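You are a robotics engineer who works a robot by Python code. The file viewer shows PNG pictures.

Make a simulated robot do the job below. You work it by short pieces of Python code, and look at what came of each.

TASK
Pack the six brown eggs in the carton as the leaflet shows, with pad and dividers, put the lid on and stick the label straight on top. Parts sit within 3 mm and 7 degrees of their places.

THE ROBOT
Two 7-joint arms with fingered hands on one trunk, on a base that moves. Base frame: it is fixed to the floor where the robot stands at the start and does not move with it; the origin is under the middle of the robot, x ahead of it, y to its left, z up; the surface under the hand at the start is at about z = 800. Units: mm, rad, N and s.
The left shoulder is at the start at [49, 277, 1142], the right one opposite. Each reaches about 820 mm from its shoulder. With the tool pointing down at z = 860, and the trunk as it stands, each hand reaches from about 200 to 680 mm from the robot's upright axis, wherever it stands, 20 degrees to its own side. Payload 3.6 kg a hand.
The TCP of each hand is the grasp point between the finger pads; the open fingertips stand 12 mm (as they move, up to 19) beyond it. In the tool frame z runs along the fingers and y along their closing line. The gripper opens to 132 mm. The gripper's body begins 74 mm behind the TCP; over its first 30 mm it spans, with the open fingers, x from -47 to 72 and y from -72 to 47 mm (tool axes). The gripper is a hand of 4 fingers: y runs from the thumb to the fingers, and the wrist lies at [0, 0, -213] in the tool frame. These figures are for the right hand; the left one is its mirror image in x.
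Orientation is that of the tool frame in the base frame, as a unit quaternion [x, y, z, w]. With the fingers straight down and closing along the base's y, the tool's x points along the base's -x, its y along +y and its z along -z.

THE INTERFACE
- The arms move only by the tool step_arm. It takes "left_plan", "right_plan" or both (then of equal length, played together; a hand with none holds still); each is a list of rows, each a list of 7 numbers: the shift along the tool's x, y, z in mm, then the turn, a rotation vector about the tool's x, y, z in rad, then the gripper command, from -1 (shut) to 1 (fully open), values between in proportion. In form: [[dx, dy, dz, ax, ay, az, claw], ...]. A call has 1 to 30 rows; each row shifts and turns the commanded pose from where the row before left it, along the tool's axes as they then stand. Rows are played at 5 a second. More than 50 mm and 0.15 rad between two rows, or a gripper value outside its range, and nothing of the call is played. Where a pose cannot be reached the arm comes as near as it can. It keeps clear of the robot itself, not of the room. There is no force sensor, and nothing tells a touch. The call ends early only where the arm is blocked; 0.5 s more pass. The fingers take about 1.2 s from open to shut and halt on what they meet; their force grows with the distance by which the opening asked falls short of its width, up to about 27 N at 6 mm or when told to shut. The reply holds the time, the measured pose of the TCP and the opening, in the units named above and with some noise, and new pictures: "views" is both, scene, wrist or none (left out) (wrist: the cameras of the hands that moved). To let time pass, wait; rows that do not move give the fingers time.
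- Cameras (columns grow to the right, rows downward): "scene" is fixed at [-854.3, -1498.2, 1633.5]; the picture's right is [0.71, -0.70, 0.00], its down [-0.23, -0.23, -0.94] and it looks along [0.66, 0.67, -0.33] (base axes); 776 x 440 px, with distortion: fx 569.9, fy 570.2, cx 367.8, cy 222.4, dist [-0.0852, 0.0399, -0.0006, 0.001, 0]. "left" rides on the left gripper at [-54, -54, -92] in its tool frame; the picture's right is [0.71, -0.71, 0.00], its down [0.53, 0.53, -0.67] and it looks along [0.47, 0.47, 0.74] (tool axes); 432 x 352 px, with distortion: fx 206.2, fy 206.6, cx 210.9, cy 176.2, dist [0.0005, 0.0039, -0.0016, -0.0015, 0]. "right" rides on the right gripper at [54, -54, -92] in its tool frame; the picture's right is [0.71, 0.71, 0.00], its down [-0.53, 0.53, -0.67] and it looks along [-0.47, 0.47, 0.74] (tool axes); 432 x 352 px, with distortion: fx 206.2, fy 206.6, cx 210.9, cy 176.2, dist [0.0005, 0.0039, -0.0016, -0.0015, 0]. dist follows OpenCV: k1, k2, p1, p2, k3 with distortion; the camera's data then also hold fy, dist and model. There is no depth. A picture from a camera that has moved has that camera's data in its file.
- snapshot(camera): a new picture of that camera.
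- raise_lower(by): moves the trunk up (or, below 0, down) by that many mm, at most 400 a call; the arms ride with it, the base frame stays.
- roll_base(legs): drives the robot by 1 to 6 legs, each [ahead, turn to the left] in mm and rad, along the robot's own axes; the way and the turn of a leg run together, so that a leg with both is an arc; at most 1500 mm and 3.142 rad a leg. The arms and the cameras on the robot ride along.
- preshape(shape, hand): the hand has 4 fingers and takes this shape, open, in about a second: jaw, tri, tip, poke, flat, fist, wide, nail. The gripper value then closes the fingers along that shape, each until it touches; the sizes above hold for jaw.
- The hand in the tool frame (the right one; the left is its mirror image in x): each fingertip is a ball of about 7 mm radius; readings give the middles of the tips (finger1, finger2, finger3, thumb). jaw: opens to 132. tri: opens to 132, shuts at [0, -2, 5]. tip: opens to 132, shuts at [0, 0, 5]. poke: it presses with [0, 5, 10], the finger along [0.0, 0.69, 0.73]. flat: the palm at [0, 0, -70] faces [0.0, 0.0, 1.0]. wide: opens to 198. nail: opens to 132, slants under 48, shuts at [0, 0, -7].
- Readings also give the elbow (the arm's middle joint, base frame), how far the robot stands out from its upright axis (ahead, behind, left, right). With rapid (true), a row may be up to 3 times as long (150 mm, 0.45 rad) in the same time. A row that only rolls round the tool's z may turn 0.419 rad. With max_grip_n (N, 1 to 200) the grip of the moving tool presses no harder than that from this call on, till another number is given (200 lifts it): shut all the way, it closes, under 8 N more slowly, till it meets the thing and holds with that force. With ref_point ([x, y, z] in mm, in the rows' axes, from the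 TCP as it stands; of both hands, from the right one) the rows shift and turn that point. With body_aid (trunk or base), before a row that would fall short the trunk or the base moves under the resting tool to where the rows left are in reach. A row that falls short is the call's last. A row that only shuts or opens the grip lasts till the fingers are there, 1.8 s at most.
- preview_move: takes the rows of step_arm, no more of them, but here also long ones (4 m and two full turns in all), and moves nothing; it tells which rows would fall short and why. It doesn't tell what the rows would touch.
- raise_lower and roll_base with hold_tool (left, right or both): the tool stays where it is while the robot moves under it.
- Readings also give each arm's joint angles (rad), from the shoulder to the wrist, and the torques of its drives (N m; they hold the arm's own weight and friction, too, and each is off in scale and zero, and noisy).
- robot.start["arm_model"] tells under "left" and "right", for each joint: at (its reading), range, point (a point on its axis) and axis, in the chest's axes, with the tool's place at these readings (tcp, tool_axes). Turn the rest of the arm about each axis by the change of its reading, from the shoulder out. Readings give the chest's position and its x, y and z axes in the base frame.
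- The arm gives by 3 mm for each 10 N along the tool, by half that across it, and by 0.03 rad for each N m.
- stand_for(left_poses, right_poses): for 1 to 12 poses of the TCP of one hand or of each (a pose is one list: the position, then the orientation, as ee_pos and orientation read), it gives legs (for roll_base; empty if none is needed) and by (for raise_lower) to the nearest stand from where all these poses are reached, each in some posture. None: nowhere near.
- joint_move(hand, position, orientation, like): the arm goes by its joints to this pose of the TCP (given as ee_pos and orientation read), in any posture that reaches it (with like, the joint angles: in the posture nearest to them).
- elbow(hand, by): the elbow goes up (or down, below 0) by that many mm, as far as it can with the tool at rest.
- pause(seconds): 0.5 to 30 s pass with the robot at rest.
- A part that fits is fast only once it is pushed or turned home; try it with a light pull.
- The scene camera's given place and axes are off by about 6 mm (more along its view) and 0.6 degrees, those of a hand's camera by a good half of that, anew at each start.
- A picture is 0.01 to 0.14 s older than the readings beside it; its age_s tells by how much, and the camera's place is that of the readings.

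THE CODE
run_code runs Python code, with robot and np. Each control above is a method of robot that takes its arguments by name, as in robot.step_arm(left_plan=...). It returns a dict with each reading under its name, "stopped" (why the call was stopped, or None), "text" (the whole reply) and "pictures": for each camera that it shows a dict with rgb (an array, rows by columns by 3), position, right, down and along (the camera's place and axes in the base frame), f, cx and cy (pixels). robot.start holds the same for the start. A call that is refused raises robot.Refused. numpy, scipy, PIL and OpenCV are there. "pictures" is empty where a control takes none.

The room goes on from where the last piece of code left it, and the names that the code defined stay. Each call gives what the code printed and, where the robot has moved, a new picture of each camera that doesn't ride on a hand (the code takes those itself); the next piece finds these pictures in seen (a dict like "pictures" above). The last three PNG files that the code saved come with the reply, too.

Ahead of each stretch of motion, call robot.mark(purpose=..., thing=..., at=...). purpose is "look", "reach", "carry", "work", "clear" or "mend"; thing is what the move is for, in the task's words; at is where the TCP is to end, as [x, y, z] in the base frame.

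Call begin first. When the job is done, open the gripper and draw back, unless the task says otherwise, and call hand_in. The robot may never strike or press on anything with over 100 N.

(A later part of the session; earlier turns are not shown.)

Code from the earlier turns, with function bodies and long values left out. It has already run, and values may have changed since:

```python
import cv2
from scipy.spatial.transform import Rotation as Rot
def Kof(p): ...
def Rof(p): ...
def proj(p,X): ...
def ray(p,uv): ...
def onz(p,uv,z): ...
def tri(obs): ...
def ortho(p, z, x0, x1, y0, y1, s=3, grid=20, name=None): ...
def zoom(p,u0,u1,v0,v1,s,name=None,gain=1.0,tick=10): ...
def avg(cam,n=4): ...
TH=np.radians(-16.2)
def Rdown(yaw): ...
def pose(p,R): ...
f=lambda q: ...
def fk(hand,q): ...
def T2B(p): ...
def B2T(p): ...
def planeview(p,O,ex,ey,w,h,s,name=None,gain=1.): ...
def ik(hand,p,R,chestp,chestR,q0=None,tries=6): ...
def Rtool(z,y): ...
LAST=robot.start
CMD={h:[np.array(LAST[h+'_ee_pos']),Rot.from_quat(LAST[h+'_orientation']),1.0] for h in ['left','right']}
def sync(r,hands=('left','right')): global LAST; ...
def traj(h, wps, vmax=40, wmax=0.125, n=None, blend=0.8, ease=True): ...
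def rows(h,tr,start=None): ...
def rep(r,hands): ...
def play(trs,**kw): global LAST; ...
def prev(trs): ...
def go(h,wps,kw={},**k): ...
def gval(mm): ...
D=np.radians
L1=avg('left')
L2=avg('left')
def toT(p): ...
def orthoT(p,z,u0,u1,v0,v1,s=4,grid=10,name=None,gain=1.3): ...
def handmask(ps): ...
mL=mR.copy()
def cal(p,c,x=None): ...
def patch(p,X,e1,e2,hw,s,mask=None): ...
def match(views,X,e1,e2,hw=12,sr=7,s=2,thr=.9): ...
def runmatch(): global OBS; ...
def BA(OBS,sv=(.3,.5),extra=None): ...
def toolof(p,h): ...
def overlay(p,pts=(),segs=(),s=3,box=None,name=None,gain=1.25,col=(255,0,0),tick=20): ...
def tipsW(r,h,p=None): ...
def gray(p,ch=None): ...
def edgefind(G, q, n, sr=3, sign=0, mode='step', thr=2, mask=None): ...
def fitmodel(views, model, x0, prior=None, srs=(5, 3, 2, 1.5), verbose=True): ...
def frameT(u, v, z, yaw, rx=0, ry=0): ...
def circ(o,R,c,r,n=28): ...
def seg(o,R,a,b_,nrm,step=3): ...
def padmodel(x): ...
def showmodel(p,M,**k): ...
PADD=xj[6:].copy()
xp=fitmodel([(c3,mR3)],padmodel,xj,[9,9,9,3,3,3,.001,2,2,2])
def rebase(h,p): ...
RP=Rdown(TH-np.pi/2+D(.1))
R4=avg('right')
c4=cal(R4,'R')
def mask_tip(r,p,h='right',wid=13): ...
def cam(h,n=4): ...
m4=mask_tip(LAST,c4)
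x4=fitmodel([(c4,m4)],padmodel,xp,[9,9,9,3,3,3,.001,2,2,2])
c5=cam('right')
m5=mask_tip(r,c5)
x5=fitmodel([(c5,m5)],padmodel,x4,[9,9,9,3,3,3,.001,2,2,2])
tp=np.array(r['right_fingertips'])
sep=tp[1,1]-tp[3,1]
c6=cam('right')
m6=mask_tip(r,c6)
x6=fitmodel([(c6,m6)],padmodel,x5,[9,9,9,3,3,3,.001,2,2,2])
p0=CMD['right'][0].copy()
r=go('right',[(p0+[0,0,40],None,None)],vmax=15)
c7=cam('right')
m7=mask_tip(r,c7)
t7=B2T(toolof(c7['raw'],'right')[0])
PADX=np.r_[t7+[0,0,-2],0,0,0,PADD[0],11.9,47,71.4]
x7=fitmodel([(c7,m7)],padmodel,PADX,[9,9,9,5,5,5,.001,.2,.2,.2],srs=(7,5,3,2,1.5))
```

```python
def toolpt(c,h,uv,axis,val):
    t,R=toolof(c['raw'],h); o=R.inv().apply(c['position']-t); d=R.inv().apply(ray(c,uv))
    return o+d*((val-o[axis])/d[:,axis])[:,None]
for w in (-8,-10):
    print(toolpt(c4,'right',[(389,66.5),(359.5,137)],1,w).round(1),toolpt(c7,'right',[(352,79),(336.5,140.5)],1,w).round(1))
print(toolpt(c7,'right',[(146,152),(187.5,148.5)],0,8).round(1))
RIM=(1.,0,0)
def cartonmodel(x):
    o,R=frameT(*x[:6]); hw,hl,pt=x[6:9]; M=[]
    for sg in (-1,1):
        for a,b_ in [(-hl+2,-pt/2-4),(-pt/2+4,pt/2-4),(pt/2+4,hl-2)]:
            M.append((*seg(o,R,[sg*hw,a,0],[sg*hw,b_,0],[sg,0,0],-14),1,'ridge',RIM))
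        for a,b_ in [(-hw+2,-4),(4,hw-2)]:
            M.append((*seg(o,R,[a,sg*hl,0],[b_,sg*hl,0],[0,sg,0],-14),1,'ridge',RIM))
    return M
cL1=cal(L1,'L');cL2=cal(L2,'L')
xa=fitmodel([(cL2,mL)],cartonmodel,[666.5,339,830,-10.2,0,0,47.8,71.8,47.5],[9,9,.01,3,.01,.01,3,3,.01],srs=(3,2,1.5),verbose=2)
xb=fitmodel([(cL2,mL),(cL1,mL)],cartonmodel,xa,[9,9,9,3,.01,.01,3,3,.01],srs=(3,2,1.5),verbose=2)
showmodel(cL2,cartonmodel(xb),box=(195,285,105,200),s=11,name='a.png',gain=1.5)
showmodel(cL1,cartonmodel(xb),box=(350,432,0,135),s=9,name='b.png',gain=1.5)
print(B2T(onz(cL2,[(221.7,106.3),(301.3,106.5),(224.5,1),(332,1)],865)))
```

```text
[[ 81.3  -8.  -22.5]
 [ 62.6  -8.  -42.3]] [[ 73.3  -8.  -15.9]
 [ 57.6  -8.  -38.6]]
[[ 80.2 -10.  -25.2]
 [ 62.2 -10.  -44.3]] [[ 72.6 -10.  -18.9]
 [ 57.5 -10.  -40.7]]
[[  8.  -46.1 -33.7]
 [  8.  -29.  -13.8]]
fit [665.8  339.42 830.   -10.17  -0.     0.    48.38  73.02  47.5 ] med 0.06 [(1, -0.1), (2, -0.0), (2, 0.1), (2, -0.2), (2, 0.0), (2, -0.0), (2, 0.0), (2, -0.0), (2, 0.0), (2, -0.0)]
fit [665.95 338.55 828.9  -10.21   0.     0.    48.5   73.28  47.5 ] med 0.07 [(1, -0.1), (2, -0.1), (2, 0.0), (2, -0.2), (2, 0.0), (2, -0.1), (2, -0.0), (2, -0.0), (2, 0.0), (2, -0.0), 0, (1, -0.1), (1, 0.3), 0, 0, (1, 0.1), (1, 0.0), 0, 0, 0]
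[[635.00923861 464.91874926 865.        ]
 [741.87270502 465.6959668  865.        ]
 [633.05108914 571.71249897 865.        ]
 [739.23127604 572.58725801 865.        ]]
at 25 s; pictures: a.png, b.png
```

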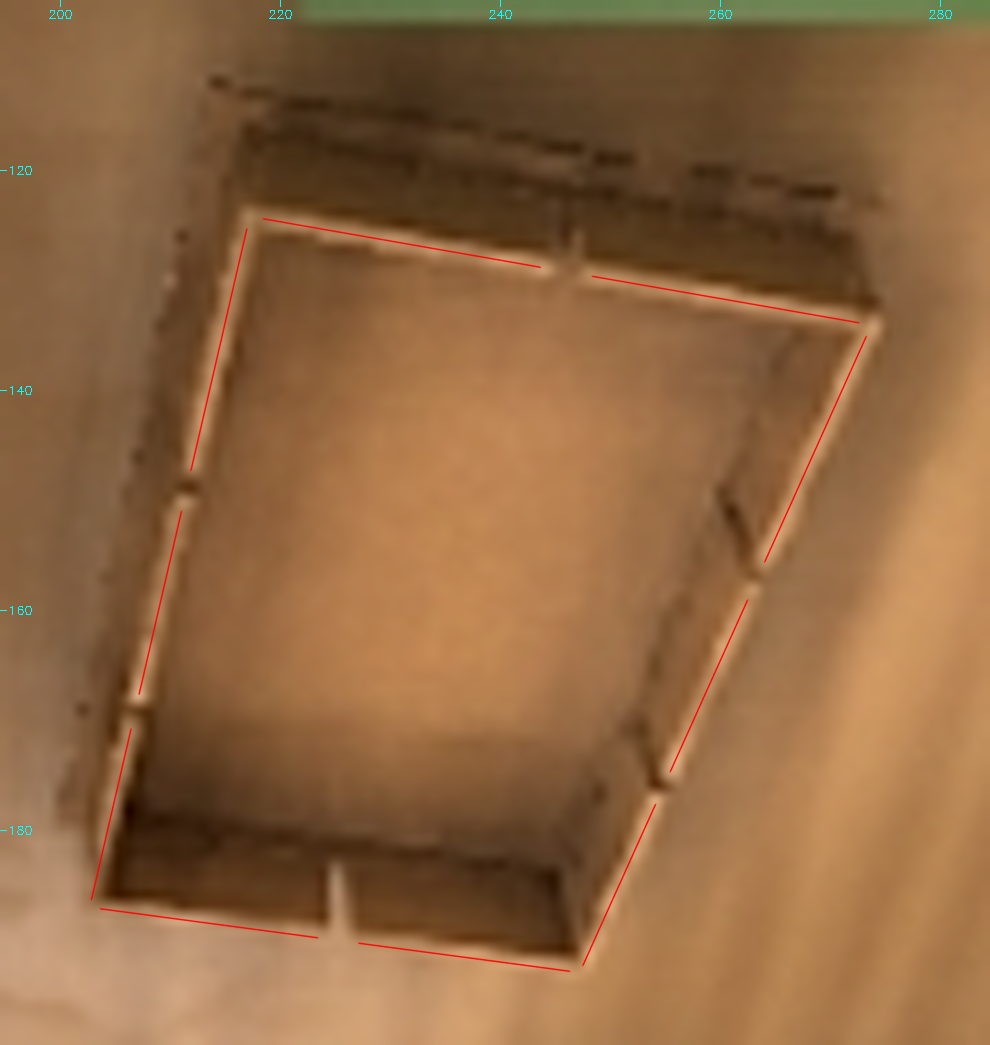

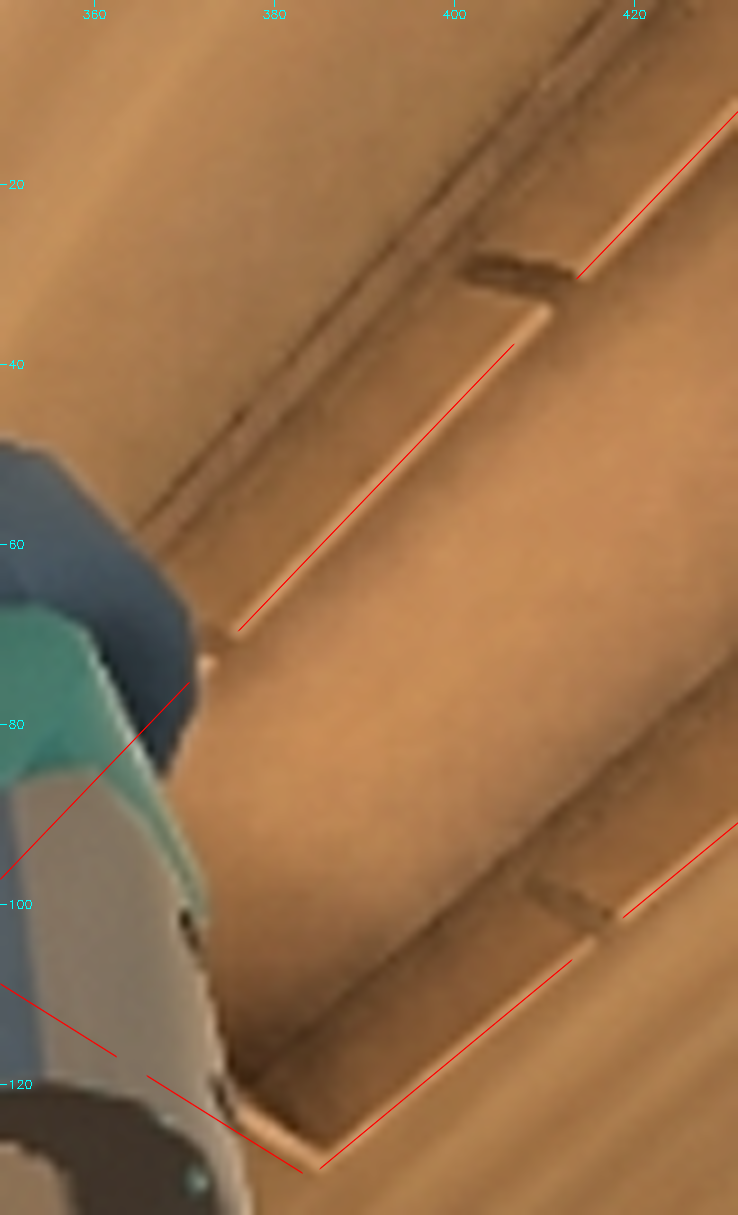

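```python
def seg(o,R,a,b_,nrm,step=3):
    a=np.array(a,float);b_=np.array(b_,float); n=-step if step<0 else 24
    t=np.linspace(0,1,n)[:,None]; return o+R.apply(a+t*(b_-a)),np.tile(R.apply((b_-a)/np.linalg.norm(b_-a)),(n,1)),np.tile(R.apply(nrm),(n,1))
rebase('right',c7['raw'])
RC=Rdown(TH-np.pi/2+D(-10.2))
tr=traj('right',[(T2B([405,-235,925]),None,None,25),(T2B([650,300,925]),RC,None),(T2B([666,339,872]),RC,None,20)],vmax=40,blend=1.2)
prev({'right':tr})
r=play({'right':tr}); print(r['right_fingertips'])
c8=cam('right'); l8=cam('left',8)
zoom(c8,0,432,0,352,3,'a.png',1.3,20); zoom(l8,170,310,90,230,9,'b.png',1.5,10)
```

```text
24 every row is in reach
right fingertips at the last pose, as now bent (base frame): [[772.0, 216.0, 873.0], [748.0, 133.0, 870.0], [697.0, 65.0, 872.0], [719.0, 148.0, 869.0]]
right t 30.4 T [665.5 339.6 874.1] err [-0.5  0.6  2.1] rot [-0.1 -0.2  0.3] gap 27.8 q [1.477, 0.36, -1.281, 1.248, 1.468, -1.518, 1.349] elbow [ 523.   87. 1107.]
[[85.4, -0.8, 0.2], [-0.4, 16.2, 3.5], [-83.7, 0.1, 1.1], [-0.4, -16.9, 3.2]]
at 30 s; pictures: scene, a.png, b.png
```

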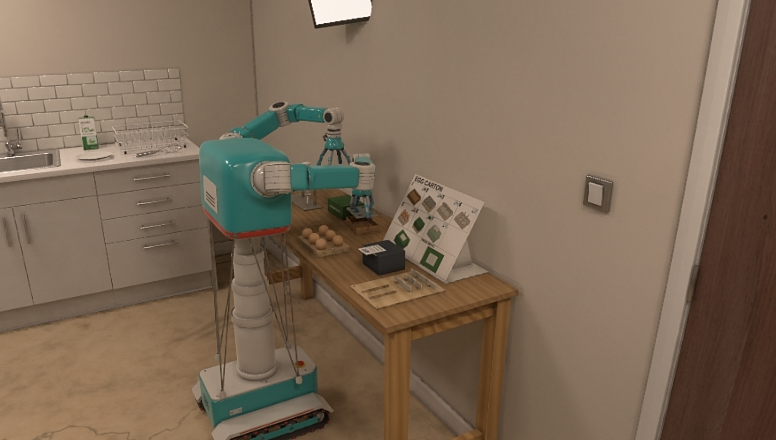

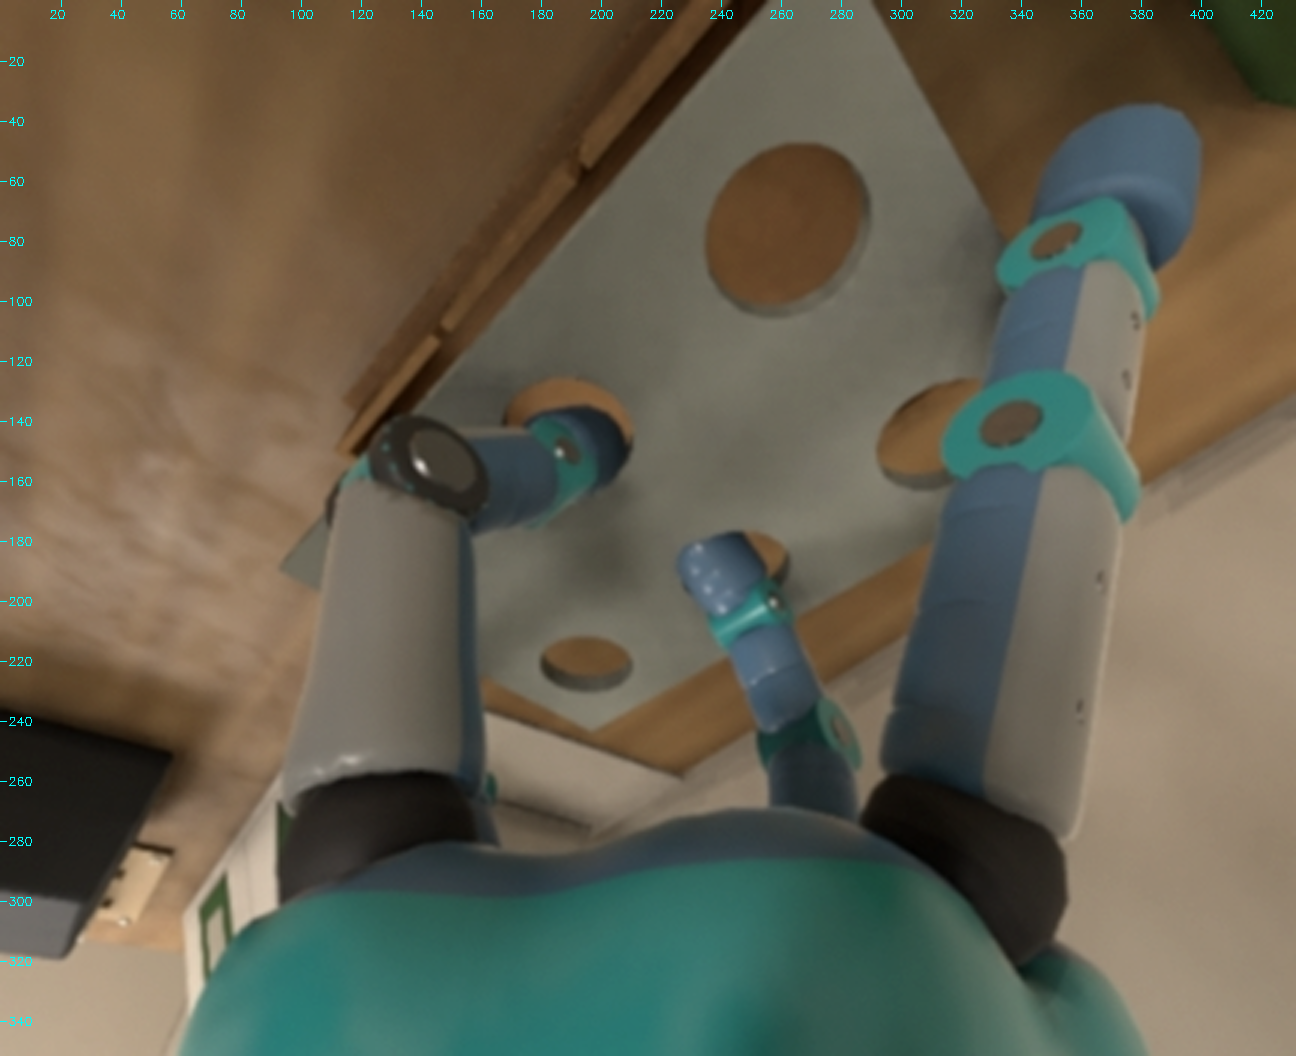

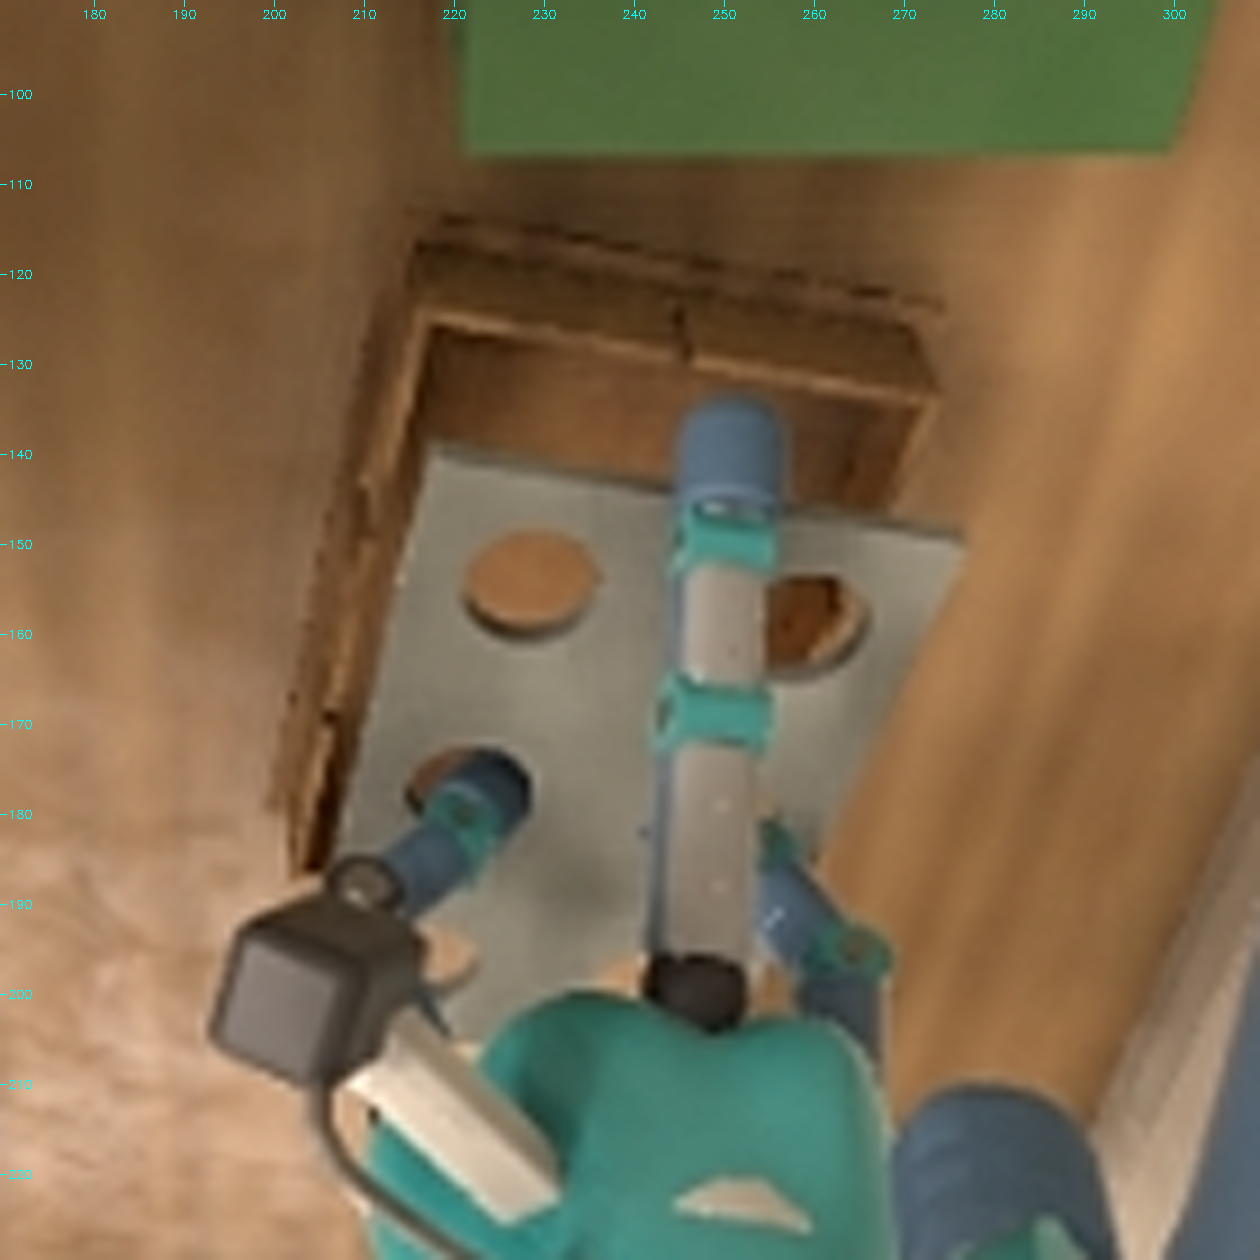

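```python
m8=mask_tip(r,c8); t8=B2T(toolof(c8['raw'],'right')[0]); print('tool',t8)
x8=fitmodel([(c8,m8)],padmodel,np.r_[t8+[0,0,-1.8],-10.2,0,0,48.6,11.9,46.5,70.8],[9,9,9,5,5,5,.001,.2,.2,.2])
def localview(p,x,z,a0,a1,b0,b1,s=8,name=None,gain=1.6,grid=10):
    o,R=frameT(*x[:6]); q=dict(p); Rm=R.as_matrix()
    q['position']=(p['position']-o)@Rm
    for k in ['right','down','along']: q[k]=np.array(p[k])@Rm
    q['rgb']=np.clip(p['rgb']*gain,0,255).astype(np.uint8)
    return ortho(q,z,a0,a1,b0,b1,s,grid,name)
XC=np.array([666,339,829,-10.2,0,0,48.5,72.8,48.6])
localview(c8,XC,0,-70,-25,-85,85,9,'a.png',2.,5)
zoom(c8,100,260,0,160,8,'b.png',2.2,10)
ml8=np.zeros((352,432),np.uint8)
cv2.fillPoly(ml8,[np.array([[243,132],[258,132],[257,176],[270,190],[275,352],[180,352],[190,190],[205,183],[220,171],[231,173],[231,186],[222,195],[240,196]])],1)
xl8=fitmodel([(l8,ml8)],padmodel,x8,[9,9,9,5,.3,.3,.001,.2,.2,.2],srs=(3,2,1.5),verbose=2)
showmodel(l8,padmodel(xl8)+cartonmodel(XC),box=(190,290,105,215),s=11,name='c.png',gain=1.5)
```

```text
tool [664.27475382 339.3847307  874.30505759]
fit [ 6.6474e+02  3.4049e+02  8.7324e+02 -9.7300e+00 -6.4000e-01 -2.0000e-01
  4.8600e+01  1.1850e+01  4.7180e+01  7.0890e+01] med 0.14 140
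fit [ 6.6537e+02  3.4002e+02  8.7404e+02 -1.0070e+01 -6.6000e-01 -1.2000e-01
  4.8600e+01  1.1780e+01  4.7060e+01  7.1020e+01] med 0.09 [0, 0, (28, 0.0), 0, 0, (13, -0.1), (14, -0.0), 0, (11, 0.1), (15, -0.1)]
at 30 s; pictures: a.png, b.png, c.png
```

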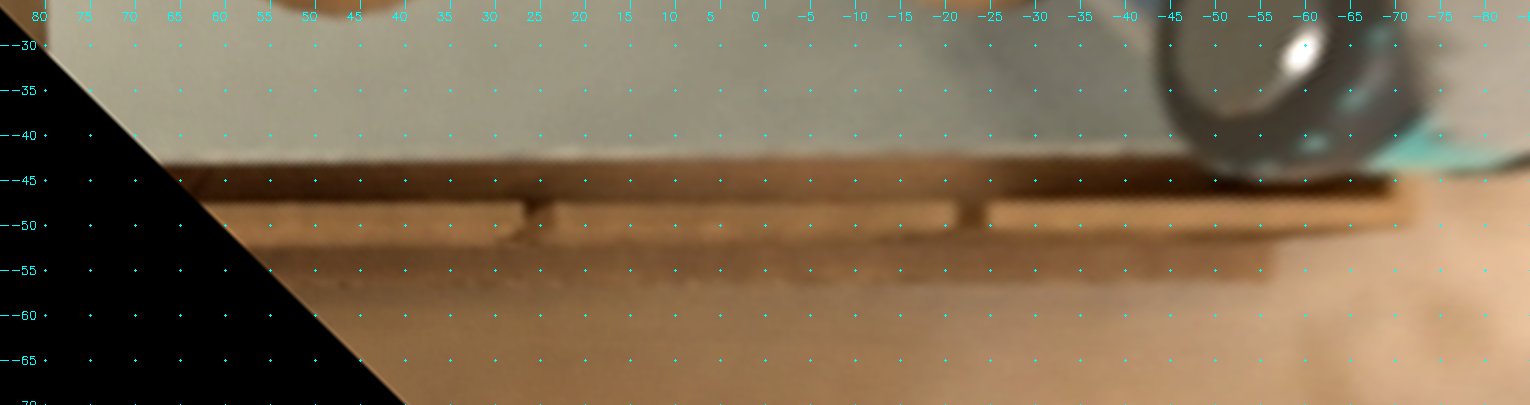

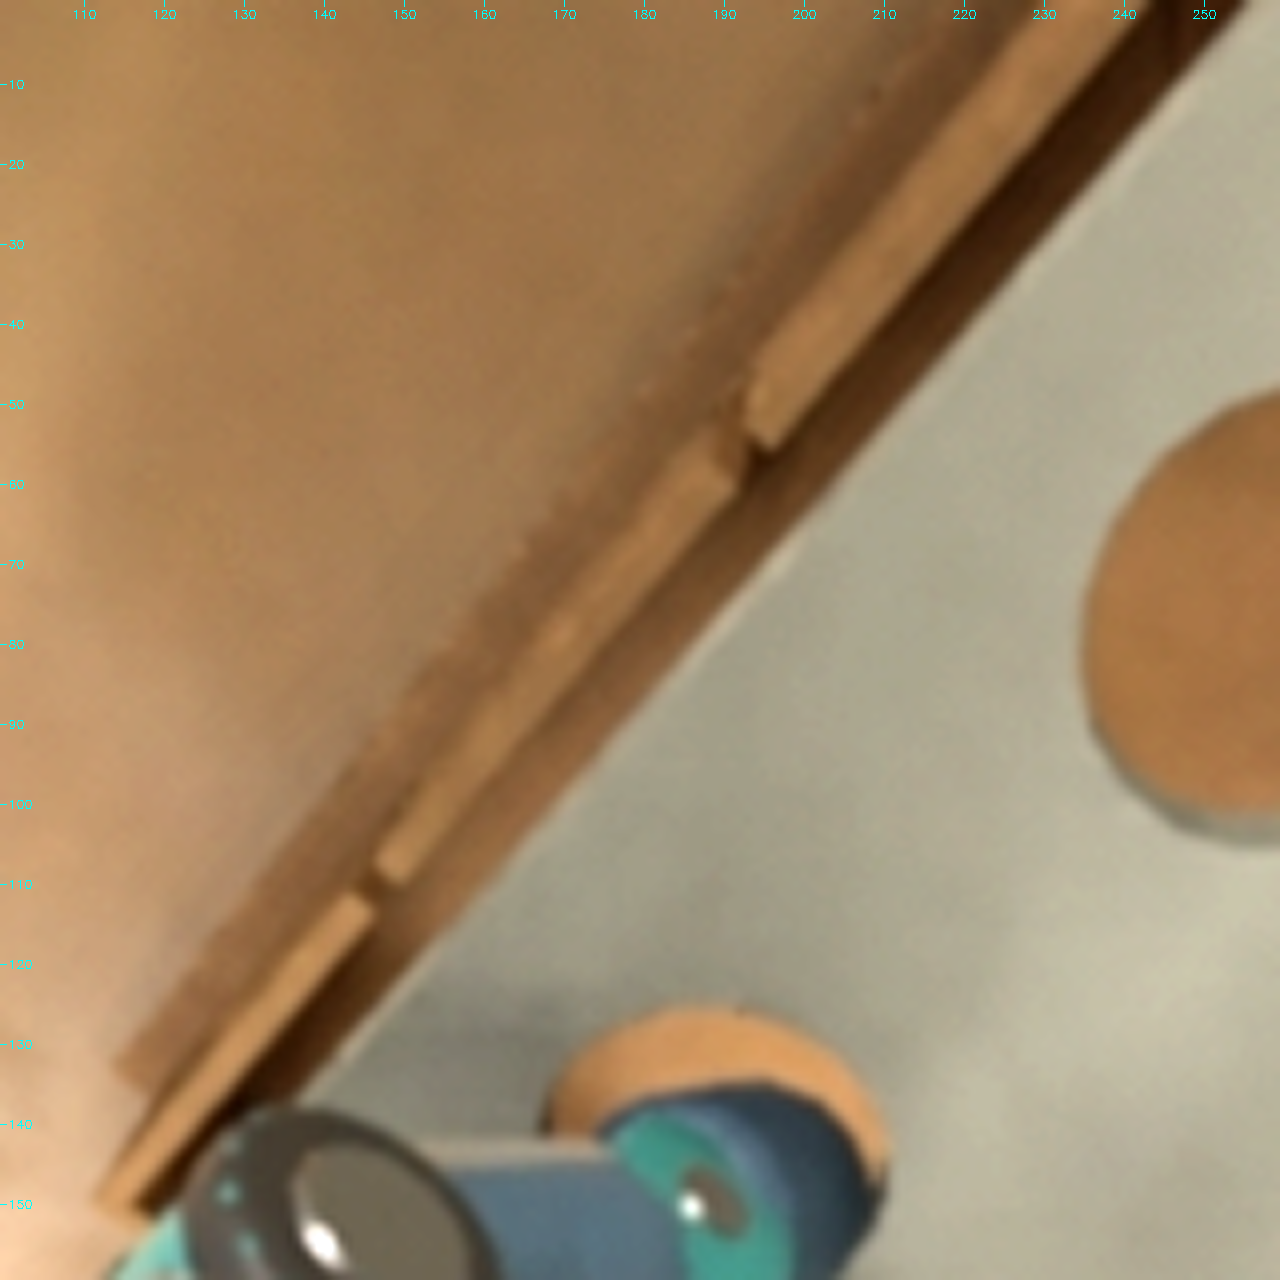

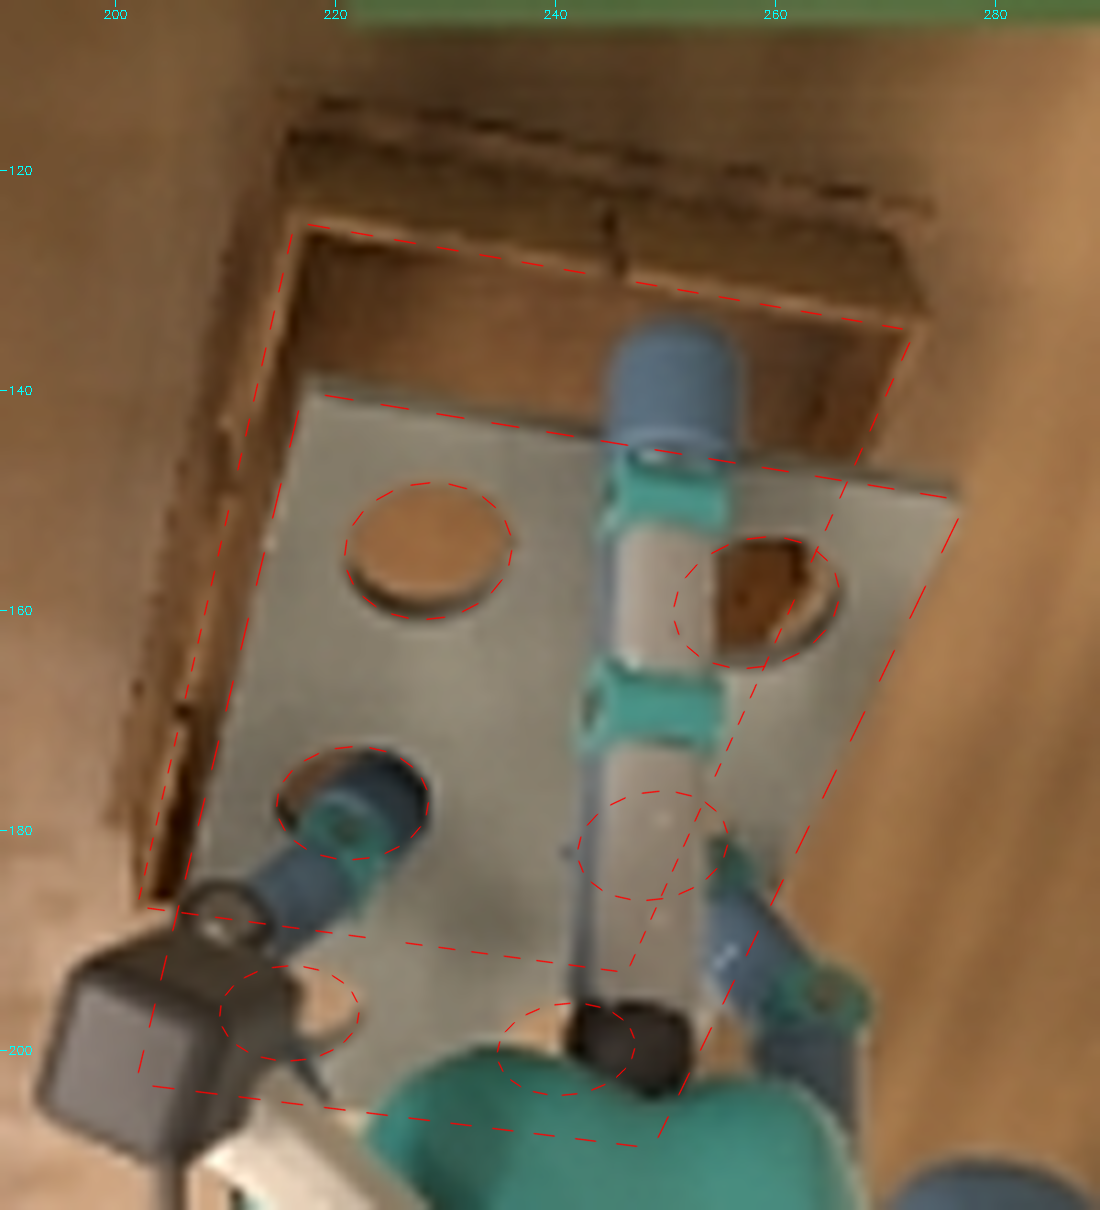

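```python
LUM=(.33,.33,.33)
PT=48.6
def frontwall(x):
    o,R=frameT(*x[:6]); pt,sw=x[6:8]; hw=pt-1.5; hl=1.5*pt-1.5; M=[]
    for a,b_ in [(-hl+3,-pt/2-4),(-pt/2+4,pt/2-4),(pt/2+4,hl-3)]:
        M.append((*seg(o,R,[-hw,a,0],[-hw,b_,0],[1,0,0],-14),-1,'step',RIM))
    for c in (-pt/2,pt/2):
        for sg in (-1,1): M.append((*seg(o,R,[-hw-.9,c+sg*sw,0],[-hw-2.1,c+sg*sw,0],[0,sg,0],-6),1,'step',RIM))
    return M
def padmodel2(x):
    M=padmodel(x); M[6]=M[6][:3]+(-1,'step',(0,.5,.5)); return M
def relto(x,xc):
    o,R=frameT(*xc[:6]); return np.r_[R.inv().apply(T2B(x[:3])-o),x[3]-xc[3]]
xc8=fitmodel([(c8,m8)],frontwall,[666.2,340,828.5,-10.1,0,0,PT,1.7],[5,5,3,2,.01,.01,.001,.5],srs=(2,1.5,1.5),verbose=2)
x8=fitmodel([(c8,m8)],padmodel2,x8,[9,9,9,5,5,5,.001,.5,.5,.5],srs=(2,1.5))
print('rel',relto(x8,xc8).round(2))
def shiftC(h,xc,da,db,dz,dyaw=0,g=None,tilt=(0,0),**k):
    o,R=frameT(*xc[:6])
    return go(h,[(CMD[h][0]+R.apply([da,db,dz]),Rot.from_rotvec(R.apply([D(tilt[0]),D(tilt[1]),D(dyaw)]))*CMD[h][1],g)],**k)
e=relto(x8,xc8)
r=shiftC('right',xc8,-e[0],-e[1],9-e[2],-e[3],vmax=14,kw=dict(max_grip_n=3.5)); print(r['right_fingertips'])
c9=cam('right'); l9=cam('left',8); m9=mask_tip(r,c9); t9=B2T(toolof(c9['raw'],'right')[0])
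x9=fitmodel([(c9,m9)],padmodel2,np.r_[t9+x8[:3]-t8,x8[3:]],[9,9,9,5,5,5,.001,.5,.5,.5])
showmodel(c9,padmodel2(x9)+frontwall(xc8),name='a.png',gain=1.6); zoom(l9,185,295,105,215,10,'b.png',1.7,10)
```

```text
fit [665.76 339.59 827.55 -10.16   0.    -0.    48.6    1.76] med 0.09 [(6, -0.4), (14, 0.2), (11, -0.1), (6, 0.0), (6, 0.0), (6, -0.0), (6, -0.0)]
fit [ 6.6479e+02  3.4047e+02  8.7317e+02 -9.7400e+00 -6.8000e-01 -1.8000e-01
  4.8600e+01  1.1860e+01  4.7270e+01  7.0930e+01] med 0.13 140
rel [-1.11  0.7  45.62  0.41]
right t 31.8 T [666.7 338.9 837. ] err [-0.2  0.8  1.6] rot [-0.2 -0.   0.3] gap 25.2 q [1.421, 0.328, -1.307, 1.206, 1.422, -1.468, 1.339] elbow [ 523.   88. 1084.]
[[85.6, 0.0, -1.1], [0.1, 17.4, 4.2], [-85.8, -0.3, -1.5], [-0.4, -16.9, 3.2]]
fit [666.73 339.43 834.11 -10.27  -1.17   1.68  48.6   11.8   47.54  70.87] med 0.12 146
at 32 s; pictures: scene, a.png, b.png
```

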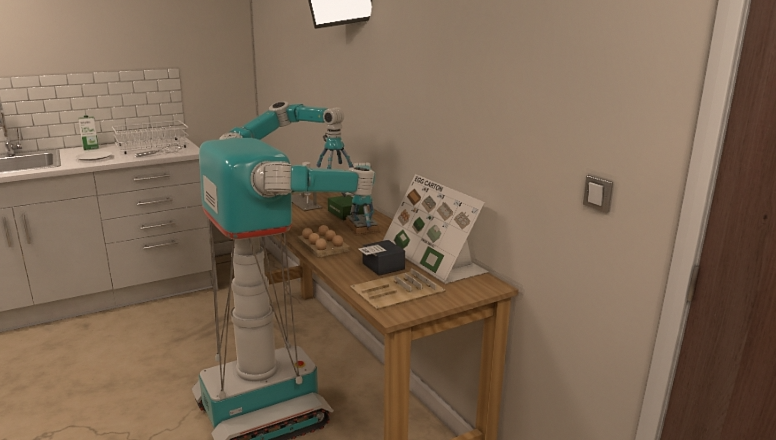

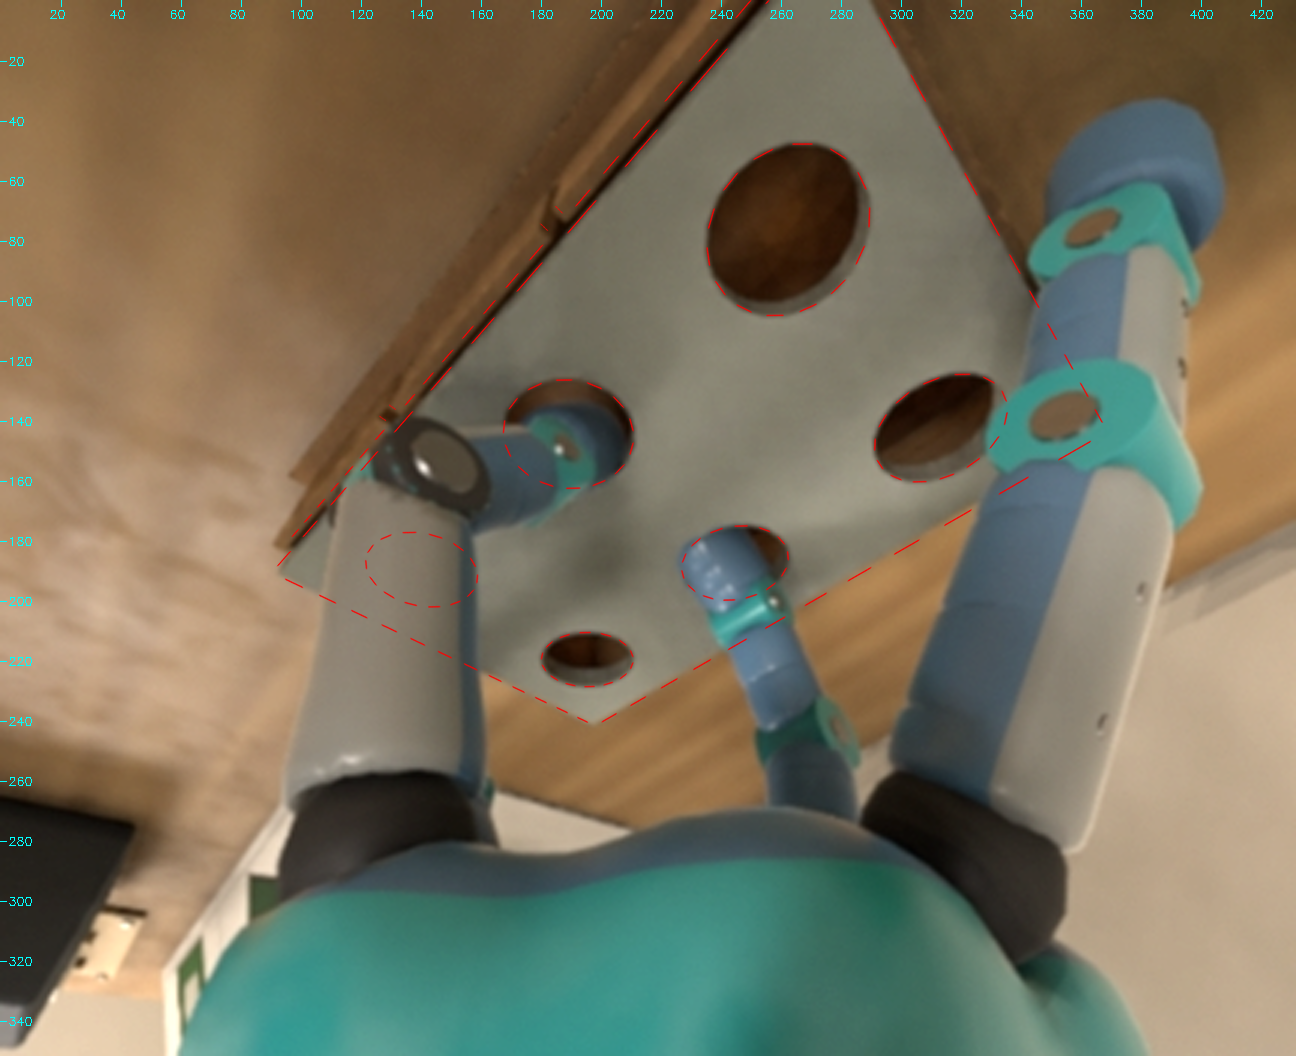

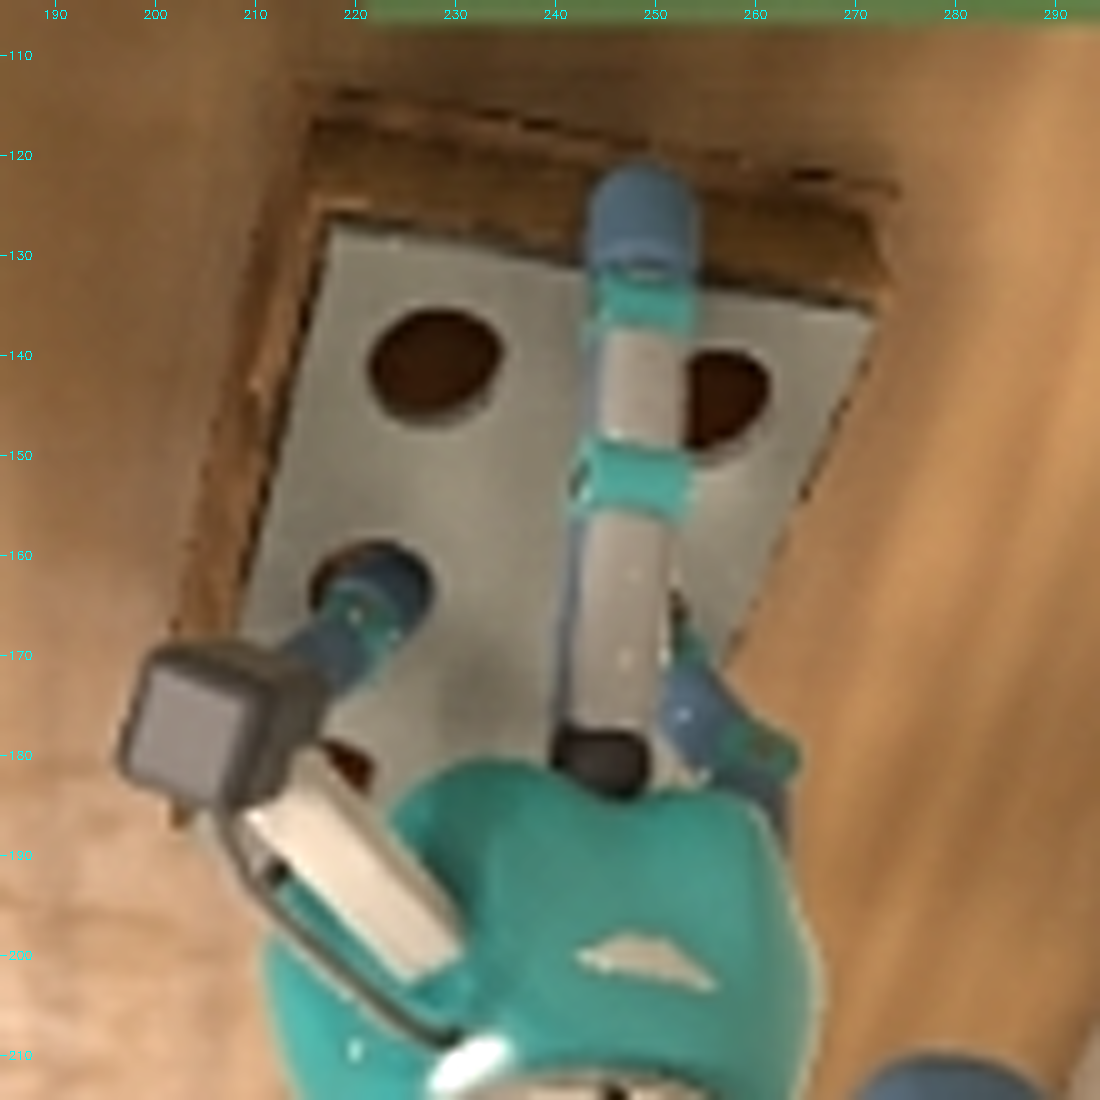

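```python
def frontwall2(x):
    M=frontwall(x); o,R=frameT(*x[:6]); hw=x[6]-1.5; hl=1.5*x[6]-1.5
    M.append((*seg(o,R,[-hw-2.3,-hl-3,0],[-hw-.7,-hl-3,0],[0,-1,0],-6),1,'step',(0,0,1.)))
    return M
xc9=fitmodel([(c9,m9)],frontwall,xc8,[5,5,3,2,.01,.01,.001,.2],srs=(3,2,1.5),verbose=2)
print('rel',relto(x9,xc9).round(2))
localview(c9,xc9,0,-62,-35,-85,85,9,'a.png',2.,5)
localview(c9,xc9,0,-40,40,55,90,12,'b.png',3.,5)
ml9=np.zeros((352,432),np.uint8)
cv2.fillPoly(ml9,[np.array([[241,118],[256,118],[254,163],[267,178],[275,352],[180,352],[194,170],[210,166],[220,156],[230,158],[230,170],[222,180],[239,178]])],1)
xl9=fitmodel([(l9,ml9)],padmodel,x9,[9,9,9,5,.3,.3,.001,.2,.2,.2],srs=(3,2,1.5),verbose=2)
xcl=fitmodel([(cL2,mL)],cartonmodel,[666,339,828.5,-10.2,0,0,48.6,72.9,48.6],[9,9,9,3,.01,.01,.01,.01,.01],srs=(3,2,1.5),verbose=2)
print('rel left',relto(xl9,xcl).round(2)); print(l9['position']-cL2['position'],(Rot.from_matrix(Rof(l9).T@Rof(cL2))).as_rotvec())
showmodel(c9,padmodel2(x9)+frontwall(xc9),name='c.png',gain=2,box=(80,260,0,200),s=6)
```

```text
fit [666.21 338.82 827.4  -10.11   0.    -0.    48.6    1.7 ] med 0.03 [0, (12, 0.0), (11, -0.0), 0, 0, (6, -0.0), (6, 0.0)]
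rel [ 0.4   0.69  6.71 -0.16]
fit [667.65 336.7  830.04 -10.23  -1.21   1.8   48.6   11.62  47.42  71.07] med 0.13 [0, 0, (28, 0.1), 0, 0, (14, 0.2), (14, 0.0), 0, (12, -0.0), (17, -0.1)]
fit [665.88 339.32 829.53 -10.15  -0.     0.    48.6   72.9   48.6 ] med 0.08 [(13, 0.0), (14, 0.0), (14, 0.1), (14, -0.1), (14, -0.0), (14, -0.0), (14, 0.1), (14, 0.1), (14, -0.0), (14, -0.1)]
rel left [ 2.21 -2.26  0.51 -0.08]
[1.69945602 0.50330164 0.49814282] [0.000906   0.00091545 0.00136209]
at 32 s; pictures: a.png, b.png, c.png
```

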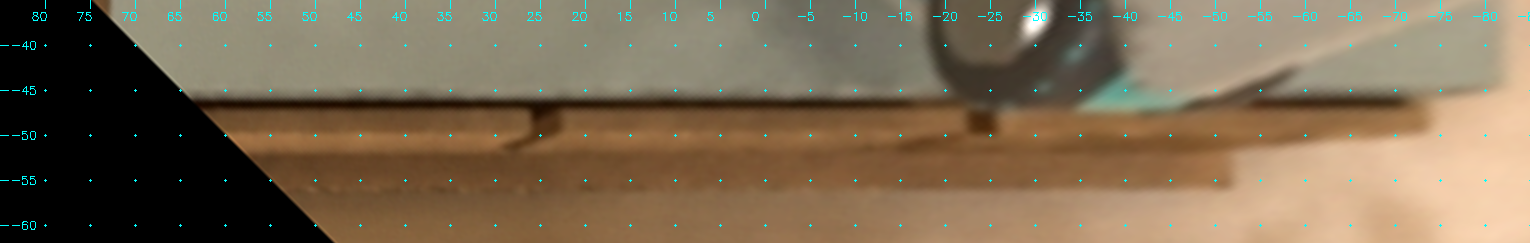

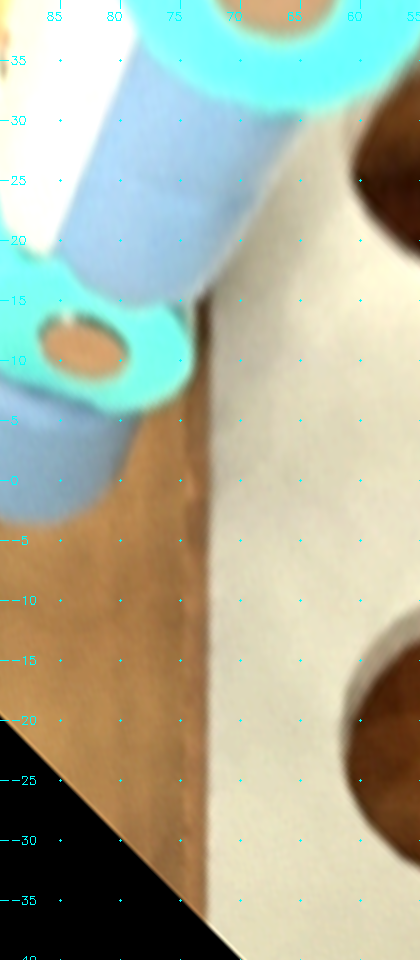

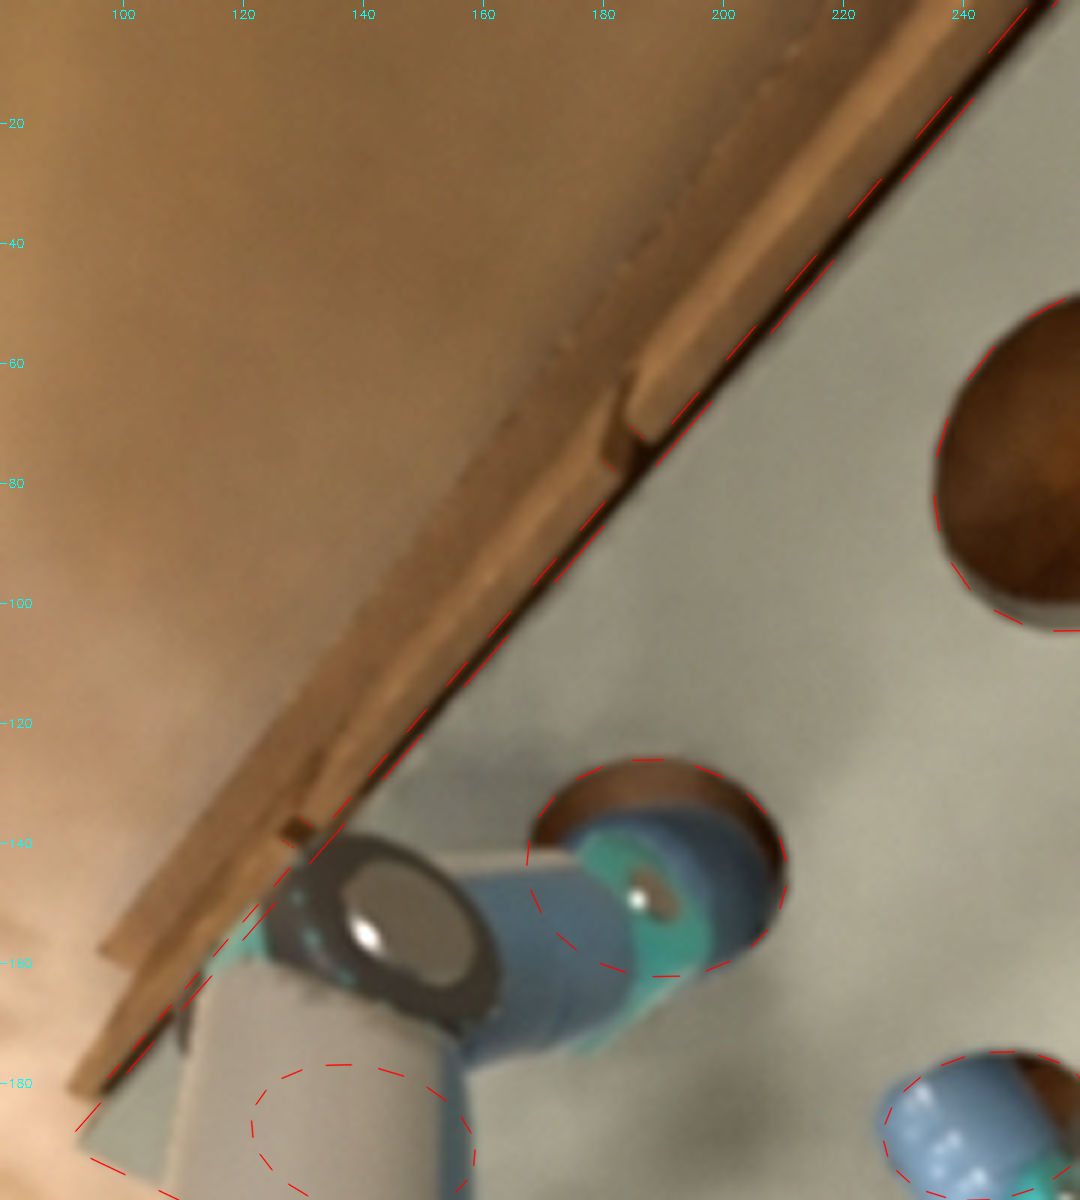

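```python
o,Rc=frameT(*xc9[:6]); p0=CMD['right'][0].copy(); Q=CMD['right'][1]
Q2=Rot.from_rotvec([0,0,D(.1)])*Q
tr=[(p0+Rc.apply(d),Q2,-1.) for d in ([0,-.9,-1],[0,-.9,-3.5],[.5,-.5,-5],[.5,-.5,-8],[.4,-.6,-11])]
r=play({'right':tr}); print(r['right_fingertips'])
def padcheck(xprev,tprev,xc):
    c=cam('right'); m=mask_tip(LAST,c); t=B2T(toolof(c['raw'],'right')[0])
    x=fitmodel([(c,m)],lambda x:padmodel(x)[:6],np.r_[t+xprev[:3]-tprev,xprev[3:]],[9,9,9,5,5,5,.001,.1,.5,.5],srs=(6,4,2,1.5))
    print('tool',t.round(1),'pad-tool',(x[:3]-t).round(1),'rel',relto(x,xc).round(2))
    return c,m,t,x
c10,m10,t10,x10=padcheck(x9,t9,xc9); l10=cam('left',8)
showmodel(c10,padmodel2(x10)+frontwall(xc9),name='a.png',gain=1.6); zoom(l10,185,295,105,215,10,'b.png',1.7,10)
```

```text
right t 33.4 T [667.4 338.2 825.3] err [0.2 0.8 0.9] rot [-0.2 -0.   0.2] gap 25.2 q [1.405, 0.319, -1.316, 1.189, 1.41, -1.452, 1.328] elbow [ 522.   90. 1082.]
[[83.7, 0.1, 0.0], [0.1, 17.4, 4.2], [-89.8, 0.0, -3.5], [-0.4, -16.9, 3.2]]
fit [667.39 339.37 823.72 -10.35  -1.29   1.34  48.6   11.79  47.54  70.87] med 0.1 97
tool [666.6 338.3 826.2] pad-tool [ 0.8  1.1 -2.5] rel [ 1.07  0.75 -3.68 -0.24]
at 33 s; pictures: scene, a.png, b.png
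```

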